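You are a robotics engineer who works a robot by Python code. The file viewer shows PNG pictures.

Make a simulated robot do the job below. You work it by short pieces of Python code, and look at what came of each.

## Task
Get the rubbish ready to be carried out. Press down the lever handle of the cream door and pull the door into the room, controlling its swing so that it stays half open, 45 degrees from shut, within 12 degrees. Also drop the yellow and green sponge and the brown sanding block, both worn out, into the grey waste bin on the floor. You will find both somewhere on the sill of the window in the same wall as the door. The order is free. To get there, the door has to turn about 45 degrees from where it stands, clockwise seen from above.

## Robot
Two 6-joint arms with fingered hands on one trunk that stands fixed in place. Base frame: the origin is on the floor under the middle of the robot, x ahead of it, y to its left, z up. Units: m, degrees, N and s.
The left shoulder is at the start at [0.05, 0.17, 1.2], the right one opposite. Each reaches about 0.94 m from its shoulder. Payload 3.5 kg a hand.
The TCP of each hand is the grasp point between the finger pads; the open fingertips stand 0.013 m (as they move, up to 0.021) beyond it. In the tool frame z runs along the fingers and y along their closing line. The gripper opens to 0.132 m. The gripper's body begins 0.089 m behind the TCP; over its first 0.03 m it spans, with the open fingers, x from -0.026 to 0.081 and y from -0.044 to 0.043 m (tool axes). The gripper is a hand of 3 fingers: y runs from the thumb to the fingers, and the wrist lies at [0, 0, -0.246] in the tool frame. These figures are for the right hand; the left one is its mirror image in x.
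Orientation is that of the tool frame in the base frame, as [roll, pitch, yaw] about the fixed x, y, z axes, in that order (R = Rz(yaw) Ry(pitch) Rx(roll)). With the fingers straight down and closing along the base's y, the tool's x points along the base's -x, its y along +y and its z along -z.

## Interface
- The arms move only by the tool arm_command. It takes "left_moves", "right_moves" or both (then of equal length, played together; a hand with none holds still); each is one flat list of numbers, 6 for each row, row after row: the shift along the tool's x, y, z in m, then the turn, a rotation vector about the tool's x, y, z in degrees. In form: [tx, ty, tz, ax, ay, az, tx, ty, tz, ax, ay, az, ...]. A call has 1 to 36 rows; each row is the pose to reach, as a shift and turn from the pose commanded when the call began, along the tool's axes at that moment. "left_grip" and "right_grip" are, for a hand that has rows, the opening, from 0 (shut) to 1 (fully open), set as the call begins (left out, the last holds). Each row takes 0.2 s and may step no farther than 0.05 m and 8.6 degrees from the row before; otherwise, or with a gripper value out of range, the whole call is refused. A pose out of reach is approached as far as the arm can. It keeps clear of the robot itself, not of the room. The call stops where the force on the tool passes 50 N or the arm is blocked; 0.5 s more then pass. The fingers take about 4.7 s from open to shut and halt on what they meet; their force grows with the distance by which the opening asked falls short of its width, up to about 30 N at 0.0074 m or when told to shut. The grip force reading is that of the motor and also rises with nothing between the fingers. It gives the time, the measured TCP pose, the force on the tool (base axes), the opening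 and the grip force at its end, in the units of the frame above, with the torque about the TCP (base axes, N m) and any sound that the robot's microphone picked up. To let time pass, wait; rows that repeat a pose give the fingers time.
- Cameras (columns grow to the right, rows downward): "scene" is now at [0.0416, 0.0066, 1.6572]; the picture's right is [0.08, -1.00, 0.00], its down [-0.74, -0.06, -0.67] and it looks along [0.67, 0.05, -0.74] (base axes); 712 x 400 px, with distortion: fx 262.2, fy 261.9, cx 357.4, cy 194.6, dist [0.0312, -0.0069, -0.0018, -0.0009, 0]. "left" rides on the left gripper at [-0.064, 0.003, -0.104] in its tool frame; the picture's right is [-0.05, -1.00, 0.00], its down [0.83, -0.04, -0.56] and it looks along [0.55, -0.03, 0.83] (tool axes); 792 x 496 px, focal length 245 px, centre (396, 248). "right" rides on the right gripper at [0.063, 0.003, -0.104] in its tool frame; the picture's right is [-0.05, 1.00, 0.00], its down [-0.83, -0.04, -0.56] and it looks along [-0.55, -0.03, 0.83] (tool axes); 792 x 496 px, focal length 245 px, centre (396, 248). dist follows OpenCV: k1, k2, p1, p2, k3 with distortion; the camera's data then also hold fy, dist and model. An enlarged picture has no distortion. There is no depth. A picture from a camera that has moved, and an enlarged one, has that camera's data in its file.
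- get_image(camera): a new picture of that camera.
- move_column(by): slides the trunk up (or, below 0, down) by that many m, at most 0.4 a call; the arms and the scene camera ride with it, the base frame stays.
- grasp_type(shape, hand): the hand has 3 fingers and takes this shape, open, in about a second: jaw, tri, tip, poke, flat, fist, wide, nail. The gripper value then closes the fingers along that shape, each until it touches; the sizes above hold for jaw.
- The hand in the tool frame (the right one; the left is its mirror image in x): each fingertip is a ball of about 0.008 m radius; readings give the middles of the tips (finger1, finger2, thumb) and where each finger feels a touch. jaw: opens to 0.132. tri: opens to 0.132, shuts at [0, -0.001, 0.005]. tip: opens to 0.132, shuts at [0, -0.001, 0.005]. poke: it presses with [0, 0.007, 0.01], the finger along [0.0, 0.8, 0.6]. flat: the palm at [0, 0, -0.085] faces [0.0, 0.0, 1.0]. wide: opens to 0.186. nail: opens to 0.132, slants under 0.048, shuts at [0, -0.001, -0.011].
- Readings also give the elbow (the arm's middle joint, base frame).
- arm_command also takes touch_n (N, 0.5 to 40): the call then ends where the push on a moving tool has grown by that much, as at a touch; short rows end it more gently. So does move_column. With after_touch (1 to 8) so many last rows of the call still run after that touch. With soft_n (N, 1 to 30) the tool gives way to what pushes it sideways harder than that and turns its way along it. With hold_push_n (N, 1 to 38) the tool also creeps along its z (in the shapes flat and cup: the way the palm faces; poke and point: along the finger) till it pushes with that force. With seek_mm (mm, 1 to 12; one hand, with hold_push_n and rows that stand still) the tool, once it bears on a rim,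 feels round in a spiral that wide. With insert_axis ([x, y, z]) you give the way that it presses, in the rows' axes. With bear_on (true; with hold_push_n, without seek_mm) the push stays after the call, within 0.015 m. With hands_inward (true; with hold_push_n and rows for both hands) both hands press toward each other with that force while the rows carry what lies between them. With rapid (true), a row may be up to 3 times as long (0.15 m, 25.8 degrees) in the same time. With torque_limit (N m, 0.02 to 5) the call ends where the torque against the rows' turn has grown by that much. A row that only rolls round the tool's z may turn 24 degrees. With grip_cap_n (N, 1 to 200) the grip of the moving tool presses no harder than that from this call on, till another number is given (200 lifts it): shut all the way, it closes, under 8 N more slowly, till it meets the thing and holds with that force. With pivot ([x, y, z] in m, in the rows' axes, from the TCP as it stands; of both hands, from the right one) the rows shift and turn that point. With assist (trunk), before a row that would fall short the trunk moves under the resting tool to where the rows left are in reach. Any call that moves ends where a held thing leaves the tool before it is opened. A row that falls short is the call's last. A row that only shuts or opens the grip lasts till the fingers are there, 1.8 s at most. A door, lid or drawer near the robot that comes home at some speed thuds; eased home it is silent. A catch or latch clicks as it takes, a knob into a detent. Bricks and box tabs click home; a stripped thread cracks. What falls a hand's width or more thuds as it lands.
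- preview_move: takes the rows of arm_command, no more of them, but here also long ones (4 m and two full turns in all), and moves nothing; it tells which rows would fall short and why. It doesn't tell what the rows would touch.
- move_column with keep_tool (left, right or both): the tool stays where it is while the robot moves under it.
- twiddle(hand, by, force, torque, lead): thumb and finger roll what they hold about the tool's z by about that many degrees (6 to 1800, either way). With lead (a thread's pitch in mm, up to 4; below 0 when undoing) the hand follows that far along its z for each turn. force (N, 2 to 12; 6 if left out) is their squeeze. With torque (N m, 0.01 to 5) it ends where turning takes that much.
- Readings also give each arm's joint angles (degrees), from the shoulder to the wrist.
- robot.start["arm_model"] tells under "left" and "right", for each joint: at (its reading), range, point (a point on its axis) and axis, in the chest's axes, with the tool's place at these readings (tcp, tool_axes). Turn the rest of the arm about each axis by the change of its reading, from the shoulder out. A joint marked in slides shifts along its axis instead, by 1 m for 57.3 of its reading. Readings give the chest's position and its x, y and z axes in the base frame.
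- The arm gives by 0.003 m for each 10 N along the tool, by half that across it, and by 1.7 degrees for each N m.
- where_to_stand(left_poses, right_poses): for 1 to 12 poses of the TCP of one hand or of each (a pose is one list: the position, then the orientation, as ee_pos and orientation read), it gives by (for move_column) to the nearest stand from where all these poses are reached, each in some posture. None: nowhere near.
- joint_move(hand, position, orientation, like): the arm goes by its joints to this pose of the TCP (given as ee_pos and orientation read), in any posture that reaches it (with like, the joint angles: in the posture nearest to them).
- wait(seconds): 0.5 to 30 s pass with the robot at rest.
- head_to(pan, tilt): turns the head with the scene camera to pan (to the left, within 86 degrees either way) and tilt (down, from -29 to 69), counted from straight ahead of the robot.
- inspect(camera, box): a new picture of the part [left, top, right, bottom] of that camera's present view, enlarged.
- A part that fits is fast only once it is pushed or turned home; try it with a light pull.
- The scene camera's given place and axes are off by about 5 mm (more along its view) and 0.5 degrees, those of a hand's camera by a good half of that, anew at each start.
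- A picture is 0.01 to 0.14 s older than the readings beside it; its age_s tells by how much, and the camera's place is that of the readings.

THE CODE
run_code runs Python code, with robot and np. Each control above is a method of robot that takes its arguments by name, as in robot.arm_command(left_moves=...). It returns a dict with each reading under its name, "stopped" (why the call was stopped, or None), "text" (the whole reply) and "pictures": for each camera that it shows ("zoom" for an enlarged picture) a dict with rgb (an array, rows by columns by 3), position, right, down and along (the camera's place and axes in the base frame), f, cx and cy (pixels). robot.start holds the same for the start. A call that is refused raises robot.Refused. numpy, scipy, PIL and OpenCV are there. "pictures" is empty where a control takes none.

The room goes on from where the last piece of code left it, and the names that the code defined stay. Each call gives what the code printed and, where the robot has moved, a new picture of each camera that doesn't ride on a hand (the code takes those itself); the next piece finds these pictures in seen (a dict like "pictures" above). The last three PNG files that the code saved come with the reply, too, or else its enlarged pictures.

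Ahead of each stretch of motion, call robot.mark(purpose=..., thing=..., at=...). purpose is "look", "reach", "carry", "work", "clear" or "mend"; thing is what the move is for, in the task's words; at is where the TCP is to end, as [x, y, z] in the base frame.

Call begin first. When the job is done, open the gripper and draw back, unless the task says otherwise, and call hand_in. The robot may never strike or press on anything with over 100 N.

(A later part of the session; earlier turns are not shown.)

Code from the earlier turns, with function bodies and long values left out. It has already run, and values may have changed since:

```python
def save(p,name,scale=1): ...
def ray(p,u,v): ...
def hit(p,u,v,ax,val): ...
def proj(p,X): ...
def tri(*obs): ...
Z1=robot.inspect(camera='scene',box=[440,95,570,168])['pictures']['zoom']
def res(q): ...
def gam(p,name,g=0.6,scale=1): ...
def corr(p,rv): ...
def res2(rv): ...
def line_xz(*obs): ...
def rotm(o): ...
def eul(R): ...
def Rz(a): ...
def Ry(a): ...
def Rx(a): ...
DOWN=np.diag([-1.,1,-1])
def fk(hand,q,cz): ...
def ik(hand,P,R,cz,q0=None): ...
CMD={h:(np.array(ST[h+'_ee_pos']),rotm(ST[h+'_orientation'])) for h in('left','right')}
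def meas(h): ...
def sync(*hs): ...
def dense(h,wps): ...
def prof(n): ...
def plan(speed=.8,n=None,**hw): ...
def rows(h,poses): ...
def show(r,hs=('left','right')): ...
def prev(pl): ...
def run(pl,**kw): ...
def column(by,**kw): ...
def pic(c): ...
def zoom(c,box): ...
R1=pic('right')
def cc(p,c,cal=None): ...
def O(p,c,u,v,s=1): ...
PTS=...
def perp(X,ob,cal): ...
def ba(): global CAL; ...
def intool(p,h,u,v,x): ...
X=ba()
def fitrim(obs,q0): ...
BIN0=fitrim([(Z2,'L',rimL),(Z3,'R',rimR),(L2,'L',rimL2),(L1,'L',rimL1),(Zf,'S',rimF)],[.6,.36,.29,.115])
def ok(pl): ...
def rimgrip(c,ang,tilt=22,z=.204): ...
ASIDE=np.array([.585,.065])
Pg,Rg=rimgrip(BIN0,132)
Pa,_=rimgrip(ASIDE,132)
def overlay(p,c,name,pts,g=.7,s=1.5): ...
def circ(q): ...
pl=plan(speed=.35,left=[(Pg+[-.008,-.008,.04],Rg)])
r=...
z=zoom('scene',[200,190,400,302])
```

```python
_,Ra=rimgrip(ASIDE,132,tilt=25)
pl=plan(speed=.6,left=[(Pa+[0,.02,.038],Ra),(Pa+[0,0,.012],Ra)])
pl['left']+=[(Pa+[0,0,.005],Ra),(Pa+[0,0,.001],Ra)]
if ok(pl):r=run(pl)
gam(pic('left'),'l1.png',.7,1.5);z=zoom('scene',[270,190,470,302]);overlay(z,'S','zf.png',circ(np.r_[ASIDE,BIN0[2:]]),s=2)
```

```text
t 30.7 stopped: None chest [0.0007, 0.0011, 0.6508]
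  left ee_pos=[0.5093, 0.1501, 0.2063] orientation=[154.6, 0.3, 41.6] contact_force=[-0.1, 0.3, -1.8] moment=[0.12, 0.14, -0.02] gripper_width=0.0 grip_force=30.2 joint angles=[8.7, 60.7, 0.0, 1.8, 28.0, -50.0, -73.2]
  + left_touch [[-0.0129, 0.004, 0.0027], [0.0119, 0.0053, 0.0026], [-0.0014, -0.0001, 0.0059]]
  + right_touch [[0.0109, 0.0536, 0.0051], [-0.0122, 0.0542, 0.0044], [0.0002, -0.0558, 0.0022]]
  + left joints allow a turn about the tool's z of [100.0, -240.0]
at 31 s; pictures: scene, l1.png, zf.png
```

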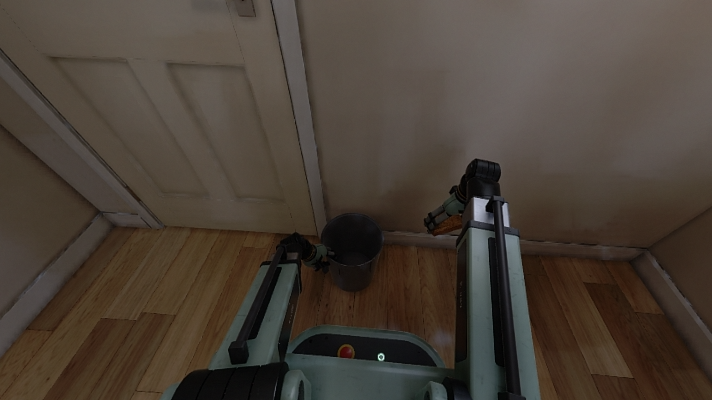

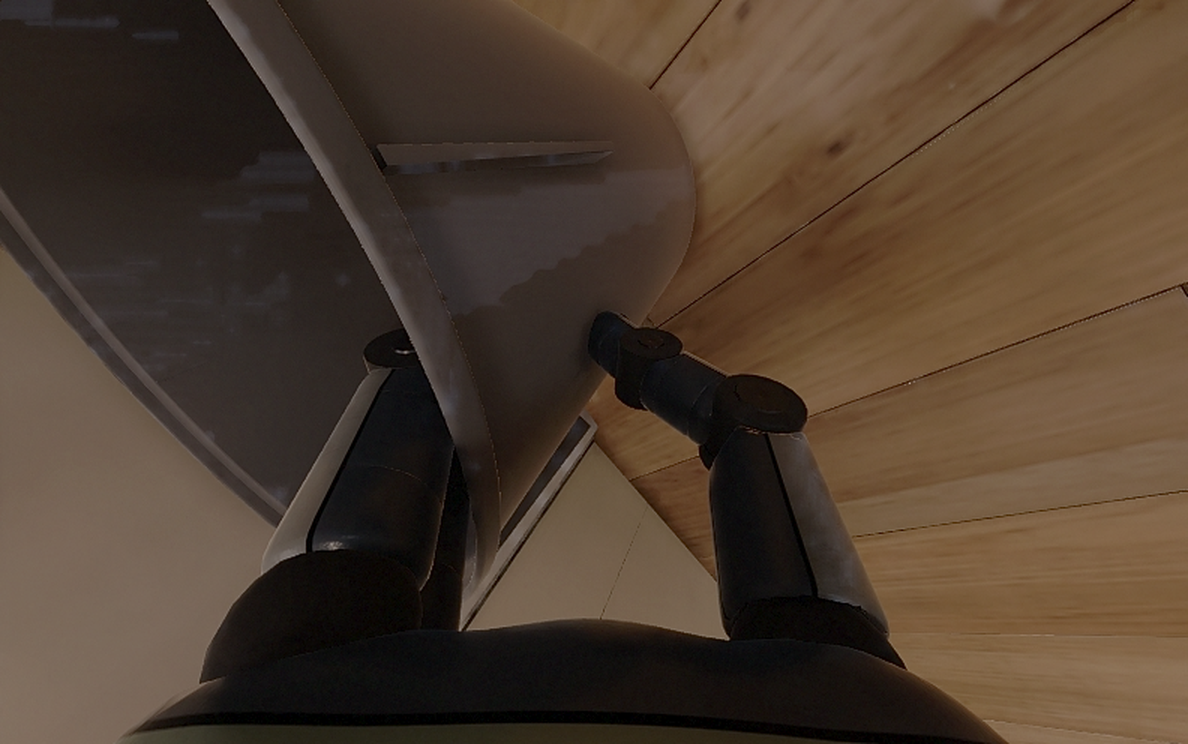

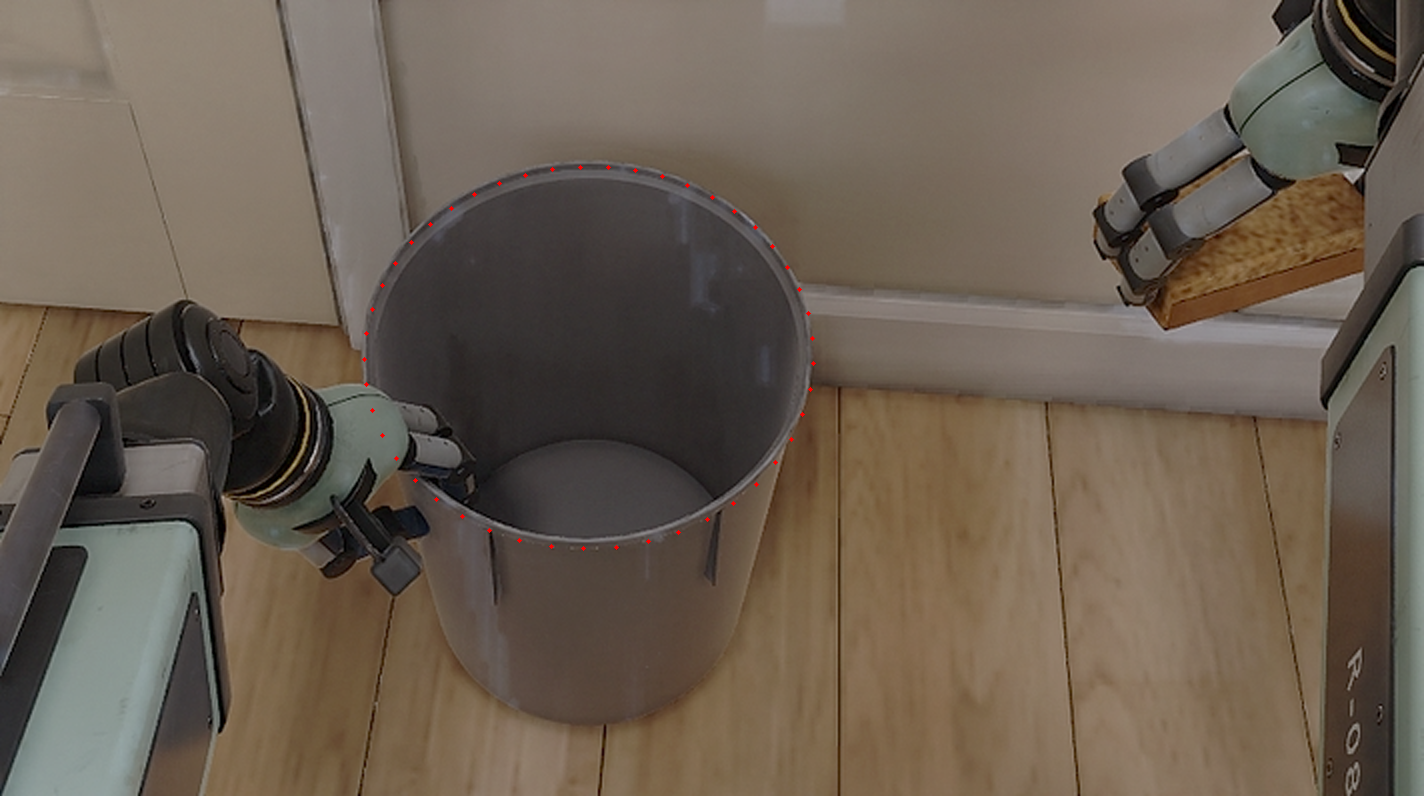

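```python
HINGE=np.array([.746,1.035,0]);SP=np.array([.696,.321,1.023]);BAR=np.array([.696,.406,1.023])
def doorpose(P,R,phi,th):
    A=Rx(-phi);B=Rz(-th)
    return HINGE+B@(SP+A@(P-SP)-HINGE),B@A@R
def levgrip(tau,sk,deep=.006):
    R=Ry(-tau)@Rz(-90)@DOWN@Ry(sk);return BAR+deep*R[:,2],R
def quick(P,R,cz=1.222):
    w=P-.246*R[:,2]-[.05,.17,cz];d=np.linalg.norm(w);return d,np.degrees(np.arccos(w@R[:,2]/d)),np.degrees(np.arcsin(w[2]/d)),np.degrees(np.arctan2(w[1],w[0]))
for tau in(50,60,70,80):
  for sk in(0,8,12,16,20):
    P,R=levgrip(tau,sk)
    a=min(quick(*doorpose(P,R,35,t))[0] for t in range(0,46));b=min(quick(*doorpose(P,R,0,t))[0] for t in range(0,46))
    print(tau,sk,'minreach pressed %.3f, up %.3f'%(a,b),'end',np.round(quick(*doorpose(P,R,0,45)),2),'pre',np.round(quick(P-.05*R[:,2],R),2))
```

```text
50 0 minreach pressed 0.521, up 0.441 end [  0.59 114.05  -4.32  81.66] pre [ 0.49 46.71 -1.49 29.11]
50 8 minreach pressed 0.493, up 0.411 end [  0.57 108.09  -4.68  83.54] pre [ 0.47 39.95 -1.76 24.67]
50 12 minreach pressed 0.479, up 0.396 end [  0.55 105.03  -5.    84.43] pre [ 0.46 37.41 -2.06 22.29]
50 16 minreach pressed 0.465, up 0.382 end [  0.54 101.91  -5.41  85.27] pre [ 0.46 35.7  -2.47 19.84]
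50 20 minreach pressed 0.451, up 0.369 end [ 0.52 98.72 -5.92 86.07] pre [ 0.46 34.97 -2.98 17.37]
60 0 minreach pressed 0.502, up 0.438 end [  0.61 118.02  -7.42  83.48] pre [ 0.46 37.19 -6.7  30.87]
60 8 minreach pressed 0.473, up 0.408 end [  0.58 112.17  -7.88  85.38] pre [ 0.45 27.64 -7.13 26.22]
60 12 minreach pressed 0.459, up 0.394 end [  0.57 109.17  -8.22  86.26] pre [ 0.44 23.74 -7.45 23.7 ]
60 16 minreach pressed 0.446, up 0.381 end [  0.56 106.11  -8.64  87.1 ] pre [ 0.44 21.06 -7.83 21.09]
60 20 minreach pressed 0.432, up 0.368 end [  0.54 102.99  -9.14  87.89] pre [ 0.44 20.19 -8.26 18.45]
70 0 minreach pressed 0.487, up 0.439 end [  0.63 121.8  -10.72  84.76] pre [  0.45  31.76 -12.73  32.29]
70 8 minreach pressed 0.458, up 0.411 end [  0.6  116.01 -11.27  86.67] pre [  0.44  19.27 -13.37  27.48]
70 12 minreach pressed 0.443, up 0.398 end [  0.59 113.04 -11.63  87.56] pre [  0.43  12.98 -13.71  24.85]
70 16 minreach pressed 0.430, up 0.385 end [  0.58 110.02 -12.06  88.39] pre [  0.43   7.13 -14.04  22.12]
70 20 minreach pressed 0.417, up 0.373 end [  0.56 106.93 -12.55  89.17] pre [  0.43   4.73 -14.36  19.33]
80 0 minreach pressed 0.477, up 0.448 end [  0.64 125.32 -14.14  85.52] pre [  0.46  33.34 -19.04  33.22]
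80 8 minreach pressed 0.447, up 0.420 end [  0.62 119.55 -14.77  87.44] pre [  0.44  21.88 -19.88  28.31]
80 12 minreach pressed 0.433, up 0.407 end [  0.61 116.58 -15.16  88.32] pre [  0.43  16.63 -20.22  25.6 ]
80 16 minreach pressed 0.419, up 0.395 end [  0.59 113.56 -15.59  89.15] pre [  0.43  12.59 -20.49  22.79]
80 20 minreach pressed 0.406, up 0.384 end [  0.58 110.49 -16.08  89.92] pre [  0.43  11.3  -20.69  19.92]
at 31 s; pictures: none, as the robot has not moved
```

```python
robot.mark(purpose='clear',thing='grey waste bin',at=(Pa+[0,0,.1]).tolist())
r=run({'left':[CMD['left']]},left_grip=.38)
_,Rb=rimgrip(ASIDE,132,tilt=15)
_,Rride=levgrip(55,6)
Pride=np.array([.625,.41,.50])
Rd=Rz(22.5)@DOWN;Pd=np.array([.591,.068,.19])
a=plan(speed=.6,left=[(Pa+[-.003,.003,.10],Rb)])['left']
pl=plan(speed=.8,left=[(Pa+[-.003,.003,.095],Rb),(Pa+[.0,.05,.16],Rb),(Pride,Rride)])
n=len(pl['left'])
pl['right']=[CMD['right']]*5+plan(n=n-5,right=[([.588,.055,.37],Rd)])['right']
print(n,np.array([np.r_[p,q] for (p,_),(q,_) in zip(pl['left'],pl['right'])]),ok(pl))
```

```text
t 31.9 stopped: None chest [0.0006, 0.0011, 0.6508]
  left ee_pos=[0.5093, 0.1502, 0.2065] orientation=[155.1, -0.1, 41.7] contact_force=[0.2, 0.0, -0.4] moment=[0.0, 0.02, -0.01] gripper_width=0.05 grip_force=0.0 joint angles=[8.4, 60.8, 0.0, 1.8, 27.4, -49.8, -72.6]
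  + left_mean force [0.08, 0.28, -0.9]
  + right_mean force [0.14, -0.08, -0.74]
  + right_touch [[0.0112, 0.0542, 0.0052], [-0.0118, 0.0545, 0.0051], [-0.0001, -0.0563, 0.0018]]
  + left joints allow a turn about the tool's z of [100.0, -240.0]
left hand would fall short: row 7, 8, 9, 10, 11, 12, 13, 14, 15 (row 7: joint 3 at its end (1 is at the shoulder); short by 0.03 m and 7.0 degrees; another posture of the arm reaches the last pose; with assist the robot looks for a place from which the rows are in reach)
left fingertips at the last pose, as now bent (base frame): [[0.65, 0.399, 0.524], [0.649, 0.423, 0.525], [0.609, 0.411, 0.47]]
right fingertips at the last pose, as now bent (base frame): [[0.553, 0.106, 0.362], [0.575, 0.115, 0.363], [0.611, -0.003, 0.364]]
16 [[ 0.5083  0.1494  0.2186  0.5497 -0.2321  0.4517]
 [ 0.507   0.1499  0.2477  0.5497 -0.2321  0.4517]
 [ 0.5061  0.1516  0.2865  0.5497 -0.2321  0.4517]
 [ 0.5065  0.1619  0.3232  0.5497 -0.2321  0.4517]
 [ 0.508   0.1872  0.3525  0.5497 -0.2321  0.4517]
 [ 0.5107  0.2122  0.3761  0.5512 -0.2212  0.4486]
 [ 0.5153  0.2344  0.397   0.5543 -0.1978  0.4419]
 [ 0.522   0.2566  0.4171  0.5584 -0.1666  0.4331]
 [ 0.5308  0.2787  0.4361  0.5626 -0.1354  0.4242]
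 [ 0.5416  0.3006  0.4534  0.5668 -0.1042  0.4153]
 [ 0.5543  0.3224  0.4686  0.5709 -0.0729  0.4064]
 [ 0.5688  0.344   0.4814  0.5751 -0.0417  0.3975]
 [ 0.5852  0.3655  0.4911  0.5793 -0.0105  0.3886]
 [ 0.6032  0.3868  0.4975  0.5834  0.0207  0.3798]
 [ 0.6179  0.4026  0.4997  0.5865  0.0441  0.3731]
 [ 0.625   0.41    0.5     0.588   0.055   0.37  ]] False
at 32 s; pictures: scene
```

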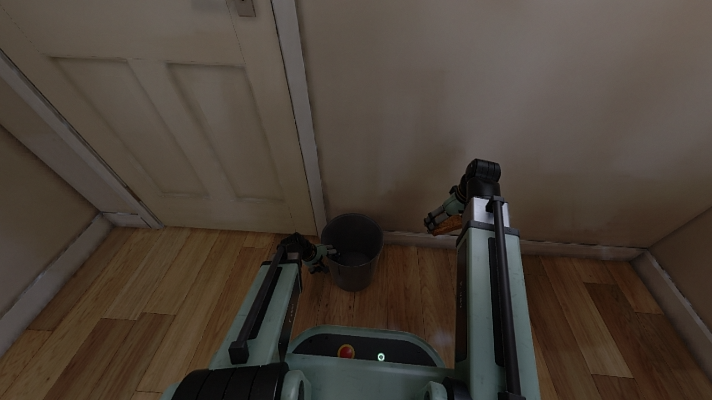

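```python
Pride=np.array([.63,.415,.50])
pl=plan(speed=.8,left=[(Pa+[-.003,.003,.092],Rb),([.545,.235,.375],Rb),(Pride,Rride)])
n=len(pl['left'])
rr=plan(speed=.8,right=[([.589,.06,.35],Rd),(Pd,Rd)])['right']
pl['right']=[CMD['right']]*5+rr
pl['left']+=[pl['left'][-1]]*(len(pl['right'])-n)
print(n,np.array([np.r_[p,quick(p,R,.651)[0],q] for (p,R),(q,_) in zip(pl['left'],pl['right'])]))
if ok(pl):
    robot.mark(purpose='carry',thing='brown sanding block',at=Pd.tolist())
    r=run(pl)
    gam(pic('right'),'r1.png',.6,1.5);z=zoom('scene',[270,170,470,302]);overlay(z,'S','zf.png',circ(np.r_[ASIDE,BIN0[2:]]),s=2)
```

```text
17 [[ 0.508   0.1494  0.2186  0.4464  0.5497 -0.2321  0.4517]
 [ 0.5066  0.1499  0.2477  0.4367  0.5497 -0.2321  0.4517]
 [ 0.5061  0.1517  0.2865  0.4308  0.5497 -0.2321  0.4517]
 [ 0.5114  0.1648  0.3214  0.4309  0.5497 -0.2321  0.4517]
 [ 0.5245  0.1924  0.3454  0.4428  0.5497 -0.2321  0.4517]
 [ 0.5389  0.2222  0.3657  0.4597  0.5515 -0.2182  0.4516]
 [ 0.551   0.2477  0.3852  0.4647  0.5554 -0.1885  0.4505]
 [ 0.5614  0.2698  0.403   0.4603  0.5606 -0.1491  0.4472]
 [ 0.5716  0.2913  0.4201  0.4568  0.5658 -0.1099  0.4416]
 [ 0.5814  0.3121  0.4364  0.4539  0.5709 -0.0711  0.4334]
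 [ 0.5907  0.3319  0.4515  0.4514  0.576  -0.0331  0.4222]
 [ 0.5997  0.3508  0.4651  0.449   0.5809  0.0035  0.4069]
 [ 0.608   0.3686  0.477   0.4465  0.5854  0.0368  0.3855]
 [ 0.6158  0.3851  0.4869  0.444   0.5888  0.0593  0.3534]
 [ 0.623   0.4002  0.4945  0.4414  0.59    0.0639  0.3138]
 [ 0.6279  0.4105  0.4986  0.4394  0.5905  0.0662  0.2739]
 [ 0.63    0.415   0.5     0.4385  0.5909  0.0675  0.2339]
 [ 0.63    0.415   0.5     0.4385  0.591   0.0679  0.204 ]
 [ 0.63    0.415   0.5     0.4385  0.591   0.068   0.19  ]]
t 36.2 stopped: None chest [0.0007, 0.0014, 0.6508]
  left ee_pos=[0.6302, 0.4147, 0.501] orientation=[125.3, -3.4, 94.7] contact_force=[1.0, 1.0, 0.2] moment=[0.02, 0.02, -0.01] gripper_width=0.0508 grip_force=0.1 joint angles=[30.0, 89.1, 0.0, 1.1, 29.6, -40.5, -41.2]
  right ee_pos=[0.5879, 0.0664, 0.188] orientation=[-179.9, -0.3, -157.6] contact_force=[0.5, 0.1, -0.1] moment=[-0.01, 0.02, 0.03] gripper_width=0.1047 grip_force=10.3 joint angles=[-23.7, 69.9, 0.0, 11.9, 0.0, -70.1, -88.7]
  + right_touch [[0.0109, 0.0537, 0.0062], [-0.012, 0.054, 0.0053], [0.0, -0.0563, 0.0024]]
  + left joints allow a turn about the tool's z of [130.0, -210.0]
  + right joints allow a turn about the tool's z of [260.0, -80.0]
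at 36 s; pictures: scene, r1.png, zf.png
```

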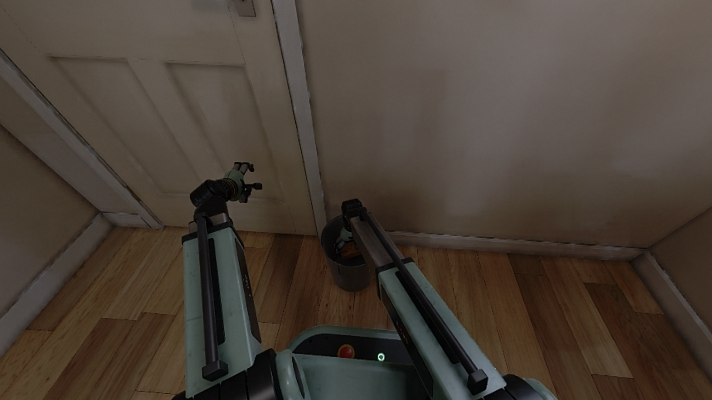

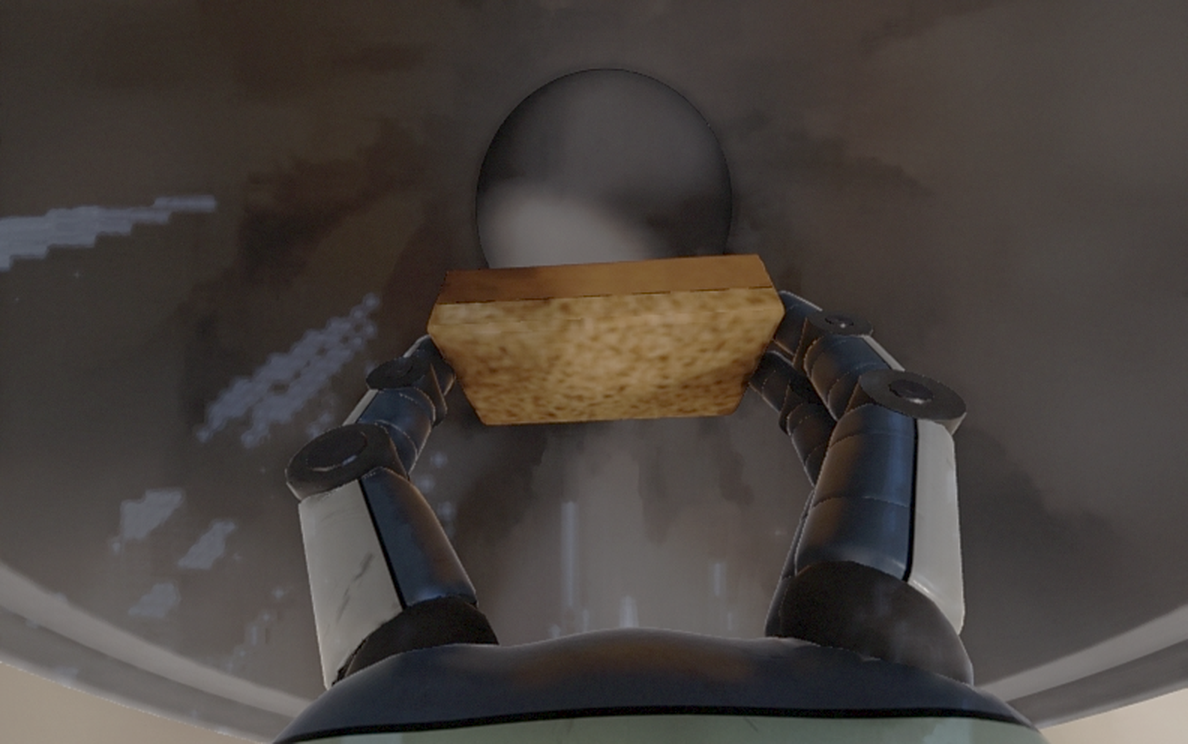

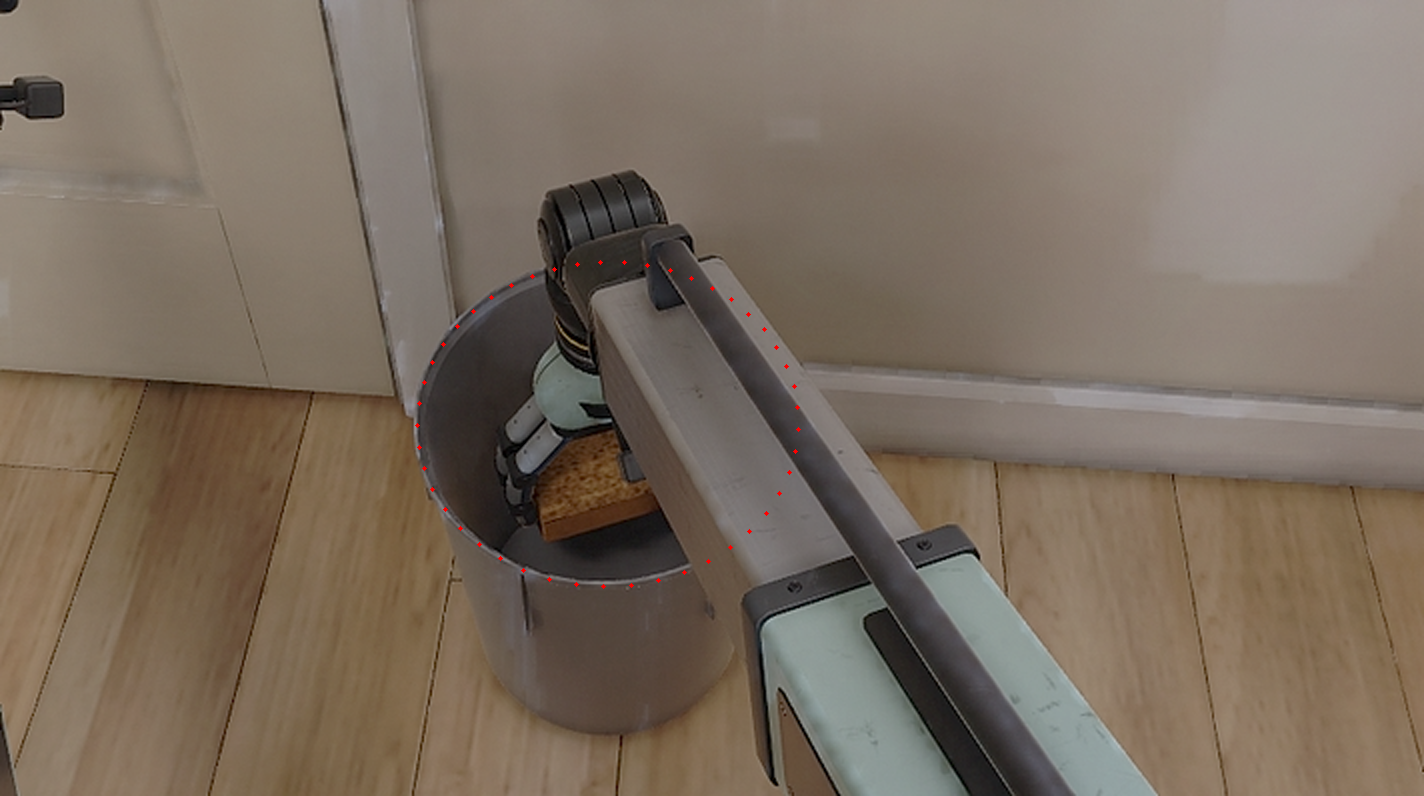

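```python
robot.mark(purpose='clear',thing='brown sanding block',at=Pd.tolist())
r=run({'right':[CMD['right']]},right_grip=.92)
gam(pic('right'),'r1.png',.6,1)
z1=cc(Z1,'S');r1=cc(R1,'R')
b=np.array([hit(z1,u,v,2,1.1855) for u,v in [(428,180),(452,274),(578,292)]]);print(b,(b[0]+b[2])/2,hit(z1,473,222,0,b[1][0]))
t=np.array([hit(z1,u,v,2,1.219) for u,v in [(450,134),(476,224),(610,243),(570,151)]]);print(t,t.mean(0))
print(tri((z1,456,137),(r1,310/1.5,276/1.5)))
```

```text
t 37.3 stopped: None chest [0.0007, 0.0014, 0.6508]
  right ee_pos=[0.5879, 0.0667, 0.1885] orientation=[-179.9, -0.3, -157.6] contact_force=[0.1, 1.3, 1.0] moment=[-0.01, 0.01, 0.0] gripper_width=0.1196 grip_force=0.1 joint angles=[-23.7, 69.9, 0.0, 11.9, 0.0, -70.1, -88.7]
  + left_mean force [0.01, 0.19, -0.16]
  + right_mean force [0.26, 0.0, -0.13]
  + right joints allow a turn about the tool's z of [260.0, -80.0]
  + heard thud
[[ 0.799  -0.4472  1.1855]
 [ 0.7064 -0.43    1.1855]
 [ 0.6955 -0.4923  1.1855]] [ 0.7472 -0.4697  1.1855] [ 0.7064 -0.4258  1.219 ]
[[ 0.7938 -0.4431  1.219 ]
 [ 0.7046 -0.4267  1.219 ]
 [ 0.6929 -0.4903  1.219 ]
 [ 0.7812 -0.5044  1.219 ]] [ 0.7431 -0.4661  1.219 ]
(array([ 0.7801, -0.4395,  1.224 ]), [0.001, 0.001])
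at 37 s; pictures: scene, r1.png
```

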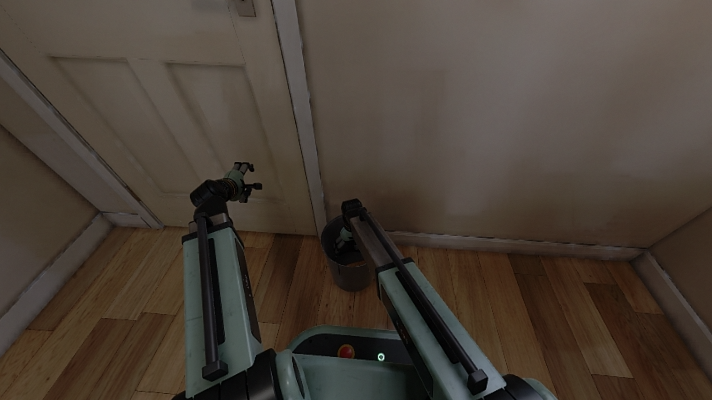

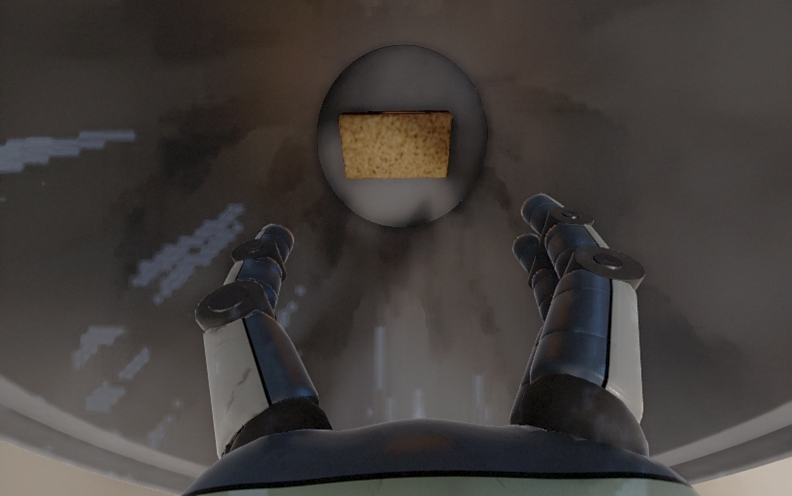

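```python
Rs=Rz(-10.5)@Ry(-26)@DOWN;Ps=np.array([.743,-.4675,1.209])
sync('right')
robot.mark(purpose='reach',thing='yellow and green sponge',at=Ps.tolist())
pl=plan(speed=.92,right=[([.588,.064,.33],Rd),([.61,-.443,.70],Rs)])
print(np.array([p for p,_ in pl['right']])[:8])
if ok(pl):
    r=run(pl,right_grip=.72)
    if not r['stopped']:
        r=column(.4)
        if not r['stopped']: r=column(.17)
L4=pic('left');R4=pic('right')
LEV=[X['tip'],X['bend'],X['elb'],SP,X['key'],X['plTL'],X['plBL'],X['plTR'],X['plBR']]
overlay(L4,'L','l1.png',LEV);overlay(R4,'R','r1.png',list(t)+list(b))
```

```text
[[ 0.5879  0.0667  0.2042]
 [ 0.5879  0.0664  0.2377]
 [ 0.5879  0.0655  0.2824]
 [ 0.588   0.0641  0.3271]
 [ 0.5882  0.0583  0.3714]
 [ 0.5889  0.044   0.4137]
 [ 0.5898  0.0226  0.4529]
 [ 0.5909 -0.0042  0.4887]]
t 41.9 stopped: None chest [0.0006, 0.0011, 0.6508]
  right ee_pos=[0.6082, -0.4415, 0.6981] orientation=[179.9, 25.9, 169.4] contact_force=[-0.2, -1.4, 0.1] moment=[0.02, 0.0, -0.02] gripper_width=0.0926 grip_force=0.0 joint angles=[29.2, 117.4, 0.0, 9.4, 8.2, -92.7, -106.4]
  + right joints allow a turn about the tool's z of [270.0, -60.0]
t 47.9 stopped: None chest [-0.0001, 0.0006, 1.0497]
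  left ee_pos=[0.6305, 0.4133, 0.9014] orientation=[125.3, -3.4, 94.6] contact_force=[1.1, 1.0, -0.6] moment=[-0.03, 0.03, 0.03] gripper_width=0.0508 grip_force=0.1 joint angles=[30.0, 89.0, 0.0, 1.1, 29.7, -40.5, -41.4]
  right ee_pos=[0.608, -0.4419, 1.098] orientation=[180.0, 25.9, 169.4] contact_force=[-0.5, 0.3, -0.6] moment=[0.01, -0.03, 0.01] gripper_width=0.0926 grip_force=0.1 joint angles=[29.1, 117.5, 0.0, 9.4, 8.1, -92.7, -106.3]
t 50.8 stopped: None chest [-0.0004, 0.0009, 1.218]
  left ee_pos=[0.6307, 0.4131, 1.0711] orientation=[125.3, -3.4, 94.6] contact_force=[-0.2, -0.4, 0.6] moment=[0.0, -0.02, -0.03] gripper_width=0.0508 grip_force=0.1 joint angles=[30.0, 89.3, 0.0, 1.1, 29.5, -40.7, -41.1]
  right ee_pos=[0.609, -0.4409, 1.2677] orientation=[180.0, 25.9, 169.4] contact_force=[0.5, 0.1, 0.1] moment=[0.0, 0.01, 0.0] gripper_width=0.0926 grip_force=0.1 joint angles=[29.1, 117.6, 0.0, 9.5, 8.1, -92.9, -106.3]
at 51 s; pictures: scene, l1.png, r1.png
```

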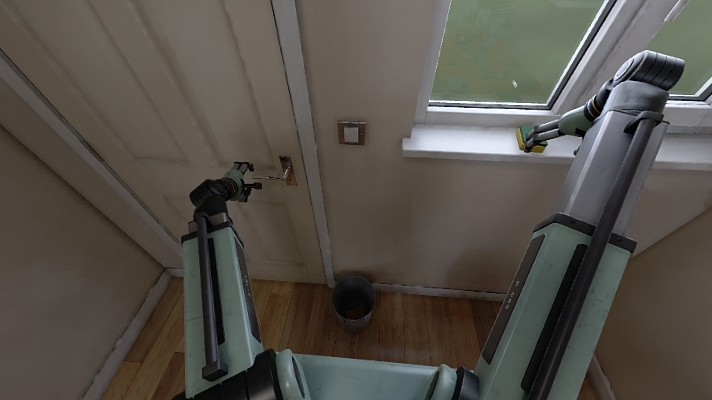

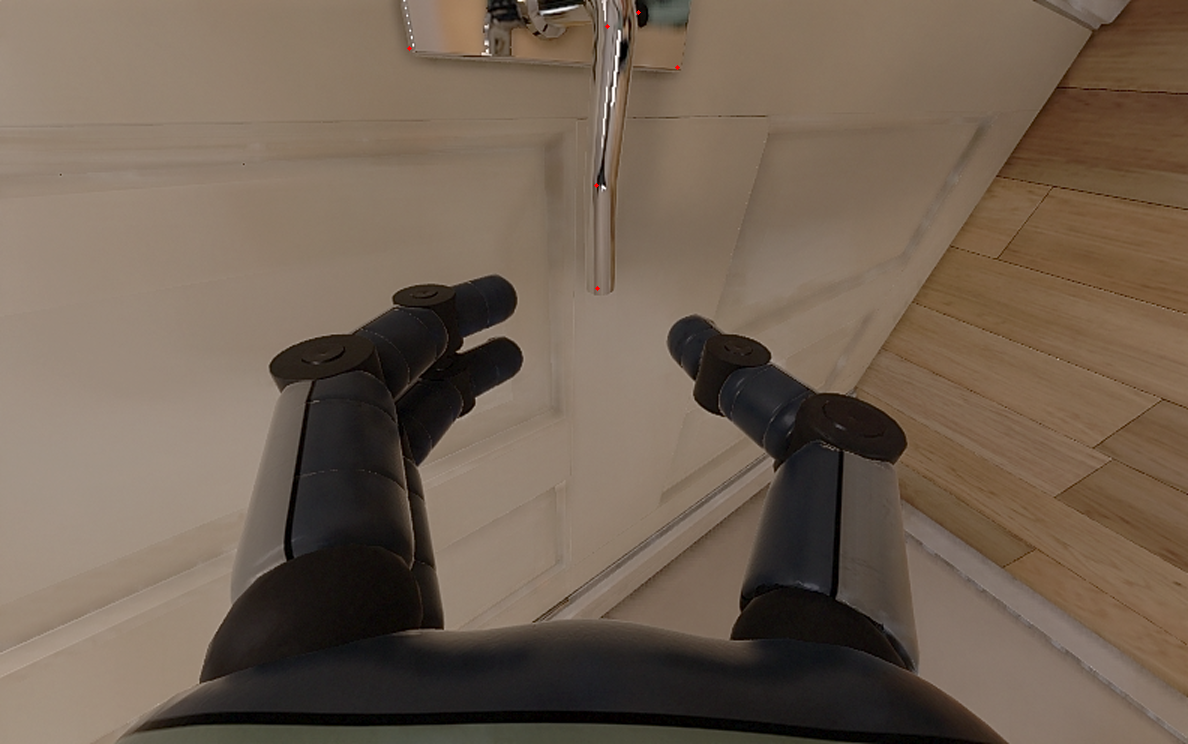

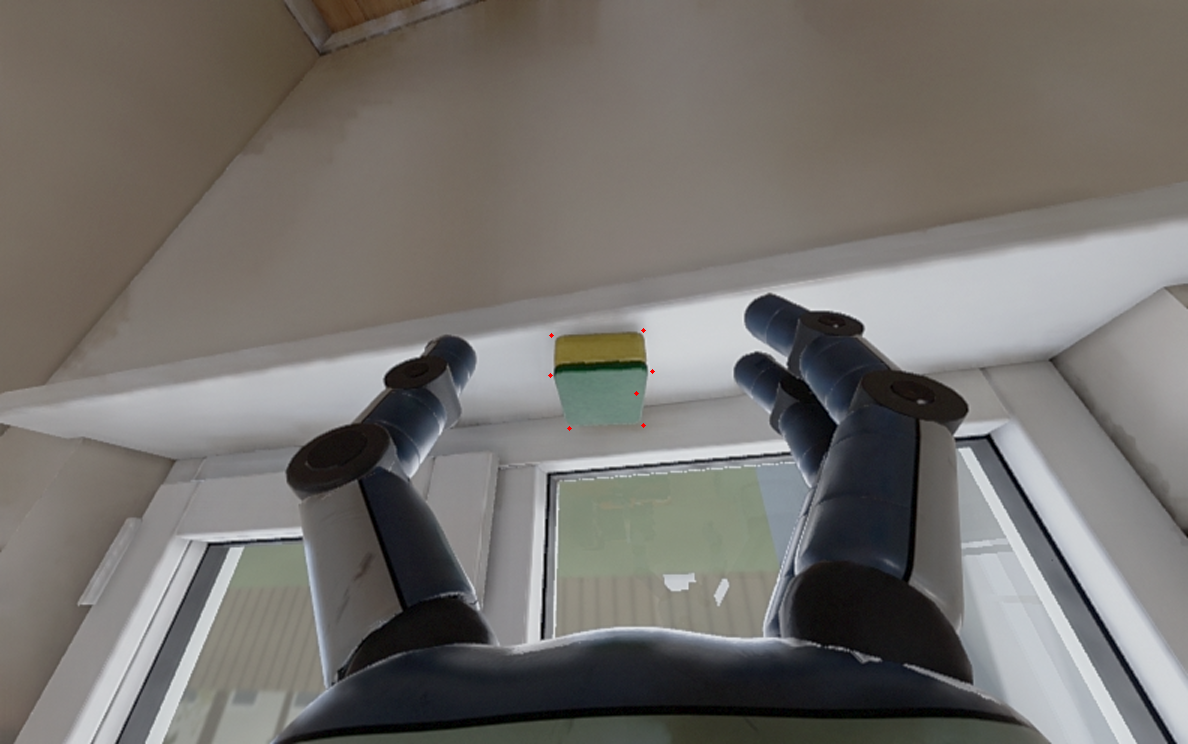

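```python
for n,uv in dict(tip=(600,290),bend=(603,184),key=(641,14),plTL=(409,50),plBL=(679,71)).items():PTS[n].append(O(L4,'L',*uv,1.5))
X=ba()
```

```text
cost 27.610426132327262 230
S [ 0.0005  0.005  -0.0065] [ 0.5727  0.0155 -0.1831]
L [ 0.0003  0.0054 -0.0009] [-0.3426 -0.0442 -0.0046]
R [-0.0026 -0.0015 -0.0069] [ 0.1238  0.0171 -0.3311]
bFLb [ 0.7004 -0.2573  1.1845]
bFRb [ 0.7405 -0.353   1.1852]
bFLt [ 0.702  -0.2556  1.2097]
bFRt [ 0.7427 -0.3535  1.2103]
bBLt [ 0.7553 -0.2326  1.2103]
bBRt [ 0.7967 -0.3309  1.2109]
reveal [ 0.7494 -0.107   1.1811]
key [0.7472 0.3221 0.9654]
plBR [0.7484 0.3023 0.9316]
plBL [0.7481 0.3424 0.9318]
plTR [0.7484 0.3018 1.079 ]
plTL [0.7483 0.3419 1.0795]
fl1 [ 0.5999  0.1885 -0.0001]
fl2 [ 0.6006  0.0494 -0.0002]
fl3 [0.3381 0.4713 0.    ]
fl4 [ 0.3402  0.3327 -0.    ]
tip [0.6973 0.4379 1.0182]
bend [0.6909 0.3829 1.0261]
elb [0.6956 0.3321 1.0219]
at 51 s; pictures: none, as the robot has not moved
```

```python
SP=np.array([.695,.322,1.022]);BAR=np.array([.694,.405,1.023]);HINGE=np.array([.746,1.037,0])
PL,RL=levgrip(66,13)
pl=plan(speed=.45,left=[(PL-.04*RL[:,2],RL),(PL,RL)])
full=pl['left']+[doorpose(PL,RL,f,0) for f in(15,30,45)]+[doorpose(PL,RL,40,t) for t in(5,10,15,20,25)]+[doorpose(PL,RL,f,t) for f,t in((30,30),(20,35),(10,40),(0,45))]
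pe,Re=full[-1];full.append((pe-.07*Re[:,2],Re))
print([np.round(quick(p,R,1.218),2).tolist() for p,R in full])
if ok({'left':full}):
    robot.mark(purpose='reach',thing='lever handle of the cream door',at=PL.tolist())
    r=run(pl)
    L5=pic('left');overlay(L5,'L','l1.png',[X['tip'],X['bend'],BAR]);Zg=zoom('scene',[200,130,330,203]);gam(Zg,'zf.png',.7,2)
```

```text
[[0.44, 38.41, -1.53, 29.26], [0.43, 33.7, -3.46, 28.04], [0.43, 27.43, -6.05, 26.45], [0.43, 21.26, -8.59, 24.95], [0.44, 15.24, -11.03, 23.55], [0.46, 14.37, -11.7, 23.04], [0.47, 14.05, -11.97, 22.87], [0.48, 13.94, -12.08, 22.81], [0.49, 21.46, -13.07, 25.46], [0.5, 28.72, -14.68, 27.62], [0.51, 35.5, -16.77, 29.2], [0.48, 42.69, -17.1, 34.8], [0.46, 53.25, -17.9, 41.93], [0.45, 64.53, -18.26, 49.76], [0.45, 75.95, -18.09, 57.71], [0.47, 86.94, -17.44, 65.16], [0.48, 93.47, -15.24, 71.91], [0.51, 99.67, -13.18, 77.98], [0.54, 105.58, -11.38, 83.26], [0.58, 111.29, -9.94, 87.68], [0.61, 117.45, -6.82, 93.05]]
left hand would fall short: row 21 (row 21: joint 5 at its end (1 is at the shoulder); short by 0.02 m and 0.0 degrees; no clear posture reaches the last pose from here; it does with the tool turned by [8.0, 13.0, 1.0] degrees about the base axes; with assist the robot looks for a place from which the rows are in reach)
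left fingertips at the last pose, as now bent (base frame): [[0.218, 0.636, 1.073], [0.231, 0.656, 1.076], [0.205, 0.666, 1.013]]
at 51 s; pictures: scene
```

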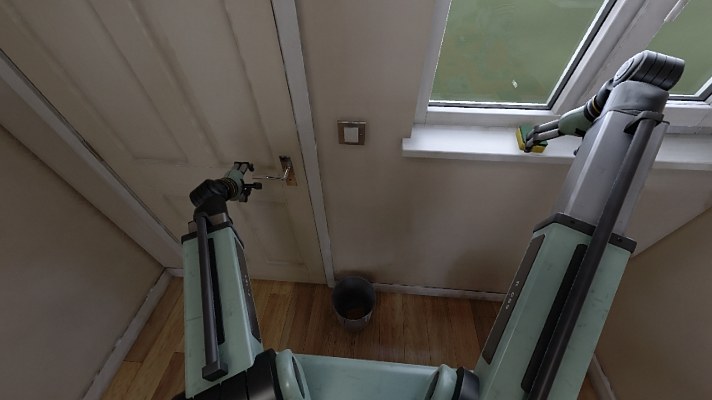

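```python
full[-1]=(pe-.07*Re[:,2],Rz(20)@Re)
if ok({'left':full}):
    robot.mark(purpose='reach',thing='lever handle of the cream door',at=PL.tolist())
    r=run(pl)
    L5=pic('left');overlay(L5,'L','l1.png',[X['tip'],X['bend'],BAR]);Zg=zoom('scene',[200,130,330,203]);gam(Zg,'zf.png',.7,2)
```

```text
t 52.8 stopped: None chest [-0.0003, 0.0009, 1.218]
  left ee_pos=[0.7006, 0.4075, 1.0225] orientation=[113.3, -5.2, 101.8] contact_force=[0.5, 0.3, -0.6] moment=[-0.01, 0.02, 0.04] gripper_width=0.0508 grip_force=0.0 joint angles=[22.9, 78.0, 0.0, 3.3, 36.1, -14.0, -44.5]
  + left joints allow a turn about the tool's z of [130.0, -220.0]
at 53 s; pictures: scene, l1.png, zf.png
```

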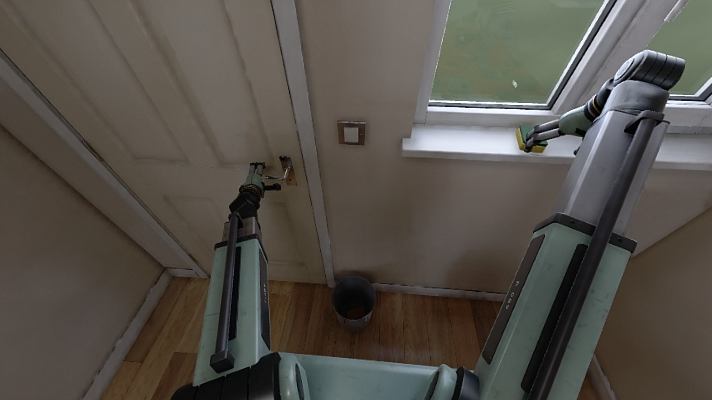

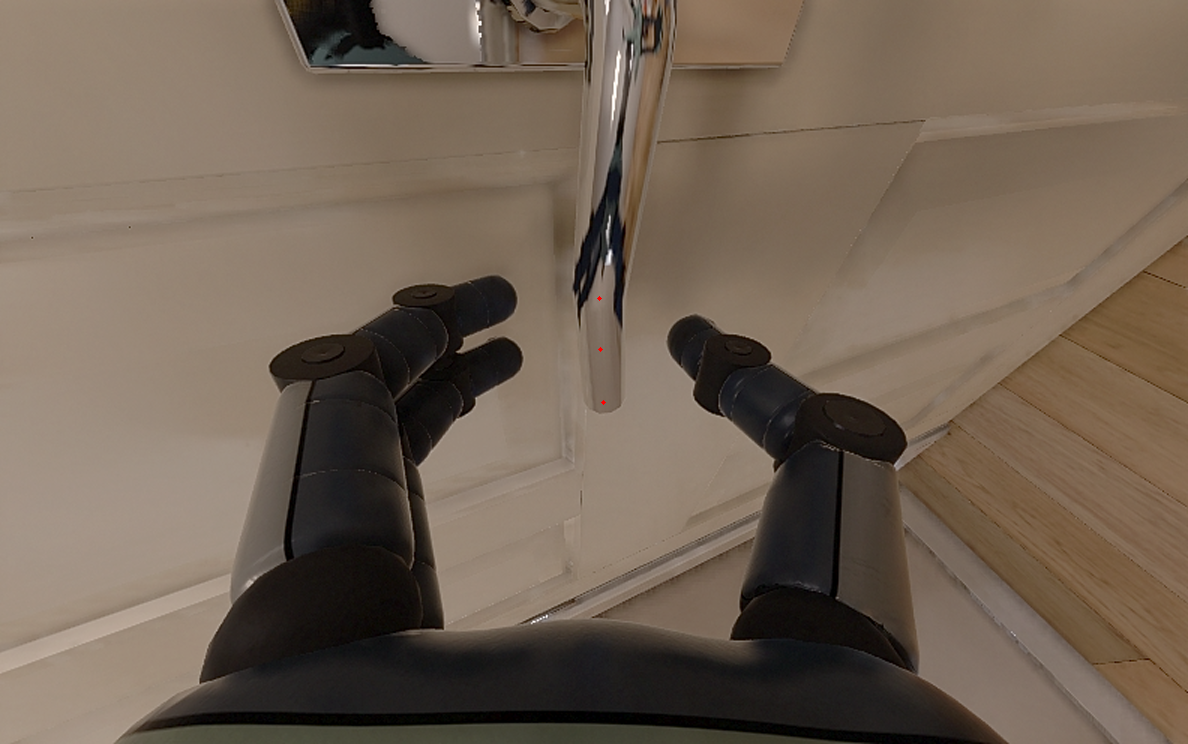

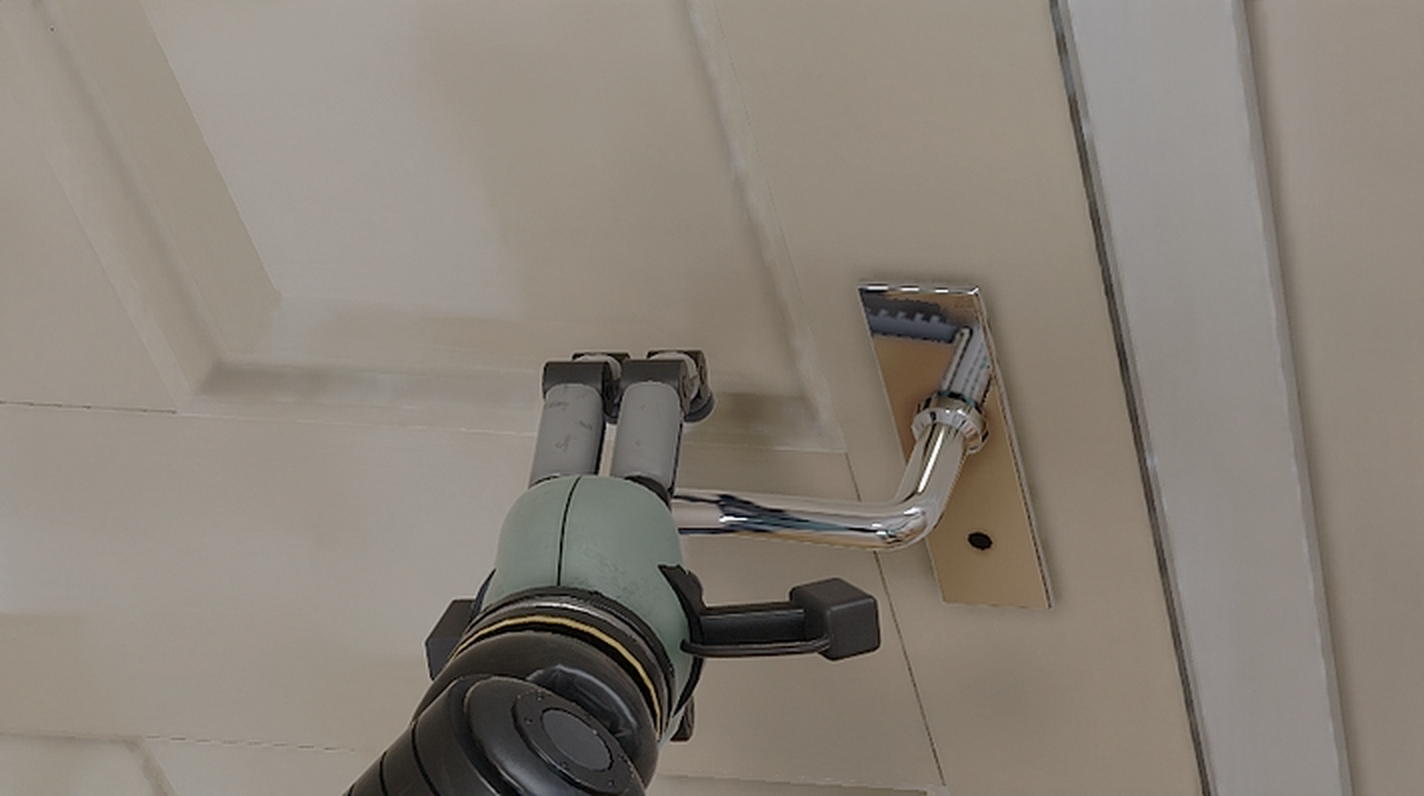

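```python
r=run({'left':[CMD['left']]},left_grip=0.0)
print(r['left_fingertips']);gam(pic('left'),'l1.png',.7,1.5)
```

```text
t 55.6 stopped: None chest [0.0016, 0.0002, 1.2179]
  left ee_pos=[0.7061, 0.4065, 1.0184] orientation=[113.4, -5.3, 101.5] contact_force=[10.7, -1.3, -3.1] moment=[0.07, -0.06, -0.04] gripper_width=0.0045 grip_force=30.1 joint angles=[22.7, 77.8, 0.0, 3.5, 36.6, -13.9, -45.1]
  + left_mean force [2.51, -0.12, -0.19]
  + left_touch [[-0.0095, 0.0013, -0.0056], [0.0129, 0.0019, 0.0011], [0.001, -0.0078, -0.0047]]
  + right_mean force [-0.01, -0.04, 0.19]
  + left joints allow a turn about the tool's z of [130.0, -220.0]
[[-0.0119, -0.0021, 0.0015], [0.0118, 0.0039, 0.0049], [-0.0002, -0.0103, 0.001]]
at 56 s; pictures: scene, l1.png
```

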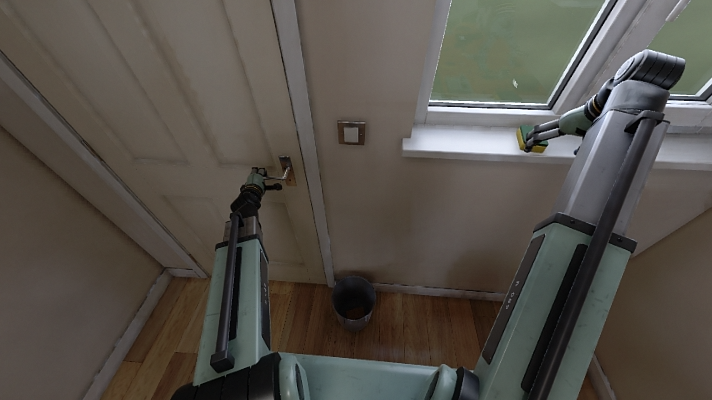

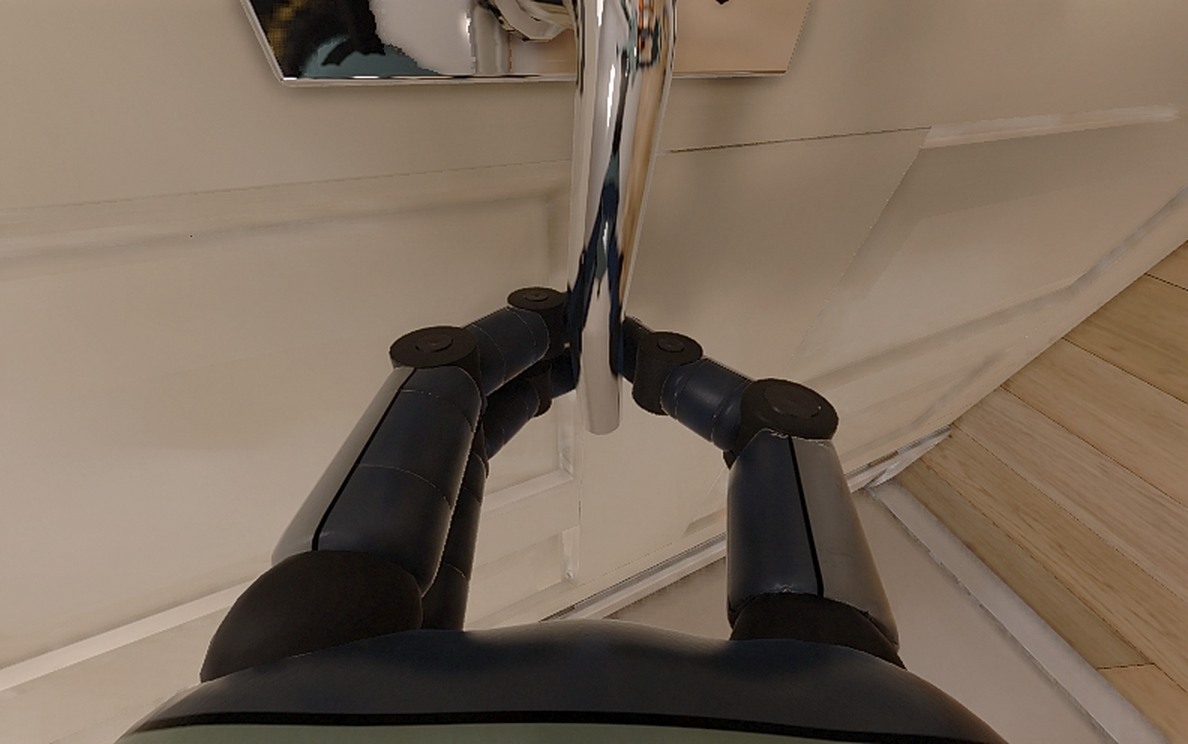

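```python
PL2=PL+np.array([.0045,0,-.001])
robot.mark(purpose='work',thing='lever handle of the cream door',at=doorpose(PL2,RL,35,0)[0].tolist())
pl={'left':[doorpose(PL2,RL,f,0) for f in(2,6,11,16,21,26,30)]}
if ok(pl):r=run(pl)
print(r['left_fingertips']);gam(pic('left'),'l1.png',.7,1.5);Zg=zoom('scene',[200,130,330,203]);gam(Zg,'zf.png',.7,2)
```

```text
t 57.7 stopped: None chest [0.0012, 0.001, 1.2178]
  left ee_pos=[0.7082, 0.3958, 0.979] orientation=[119.4, 23.8, 102.5] contact_force=[11.2, 0.8, 2.4] moment=[0.13, 0.03, -0.14] gripper_width=0.0 grip_force=29.6 joint angles=[27.3, 75.5, 0.0, 5.1, 60.4, -28.5, -43.6]
  + left_touch [None, [0.0121, 0.006, -0.004], None]
  + left joints allow a turn about the tool's z of [130.0, -210.0]
[[-0.0117, -0.0031, 0.0027], [0.0115, 0.0027, 0.0038], [-0.0001, -0.0046, 0.0]]
at 58 s; pictures: scene, l1.png, zf.png
```

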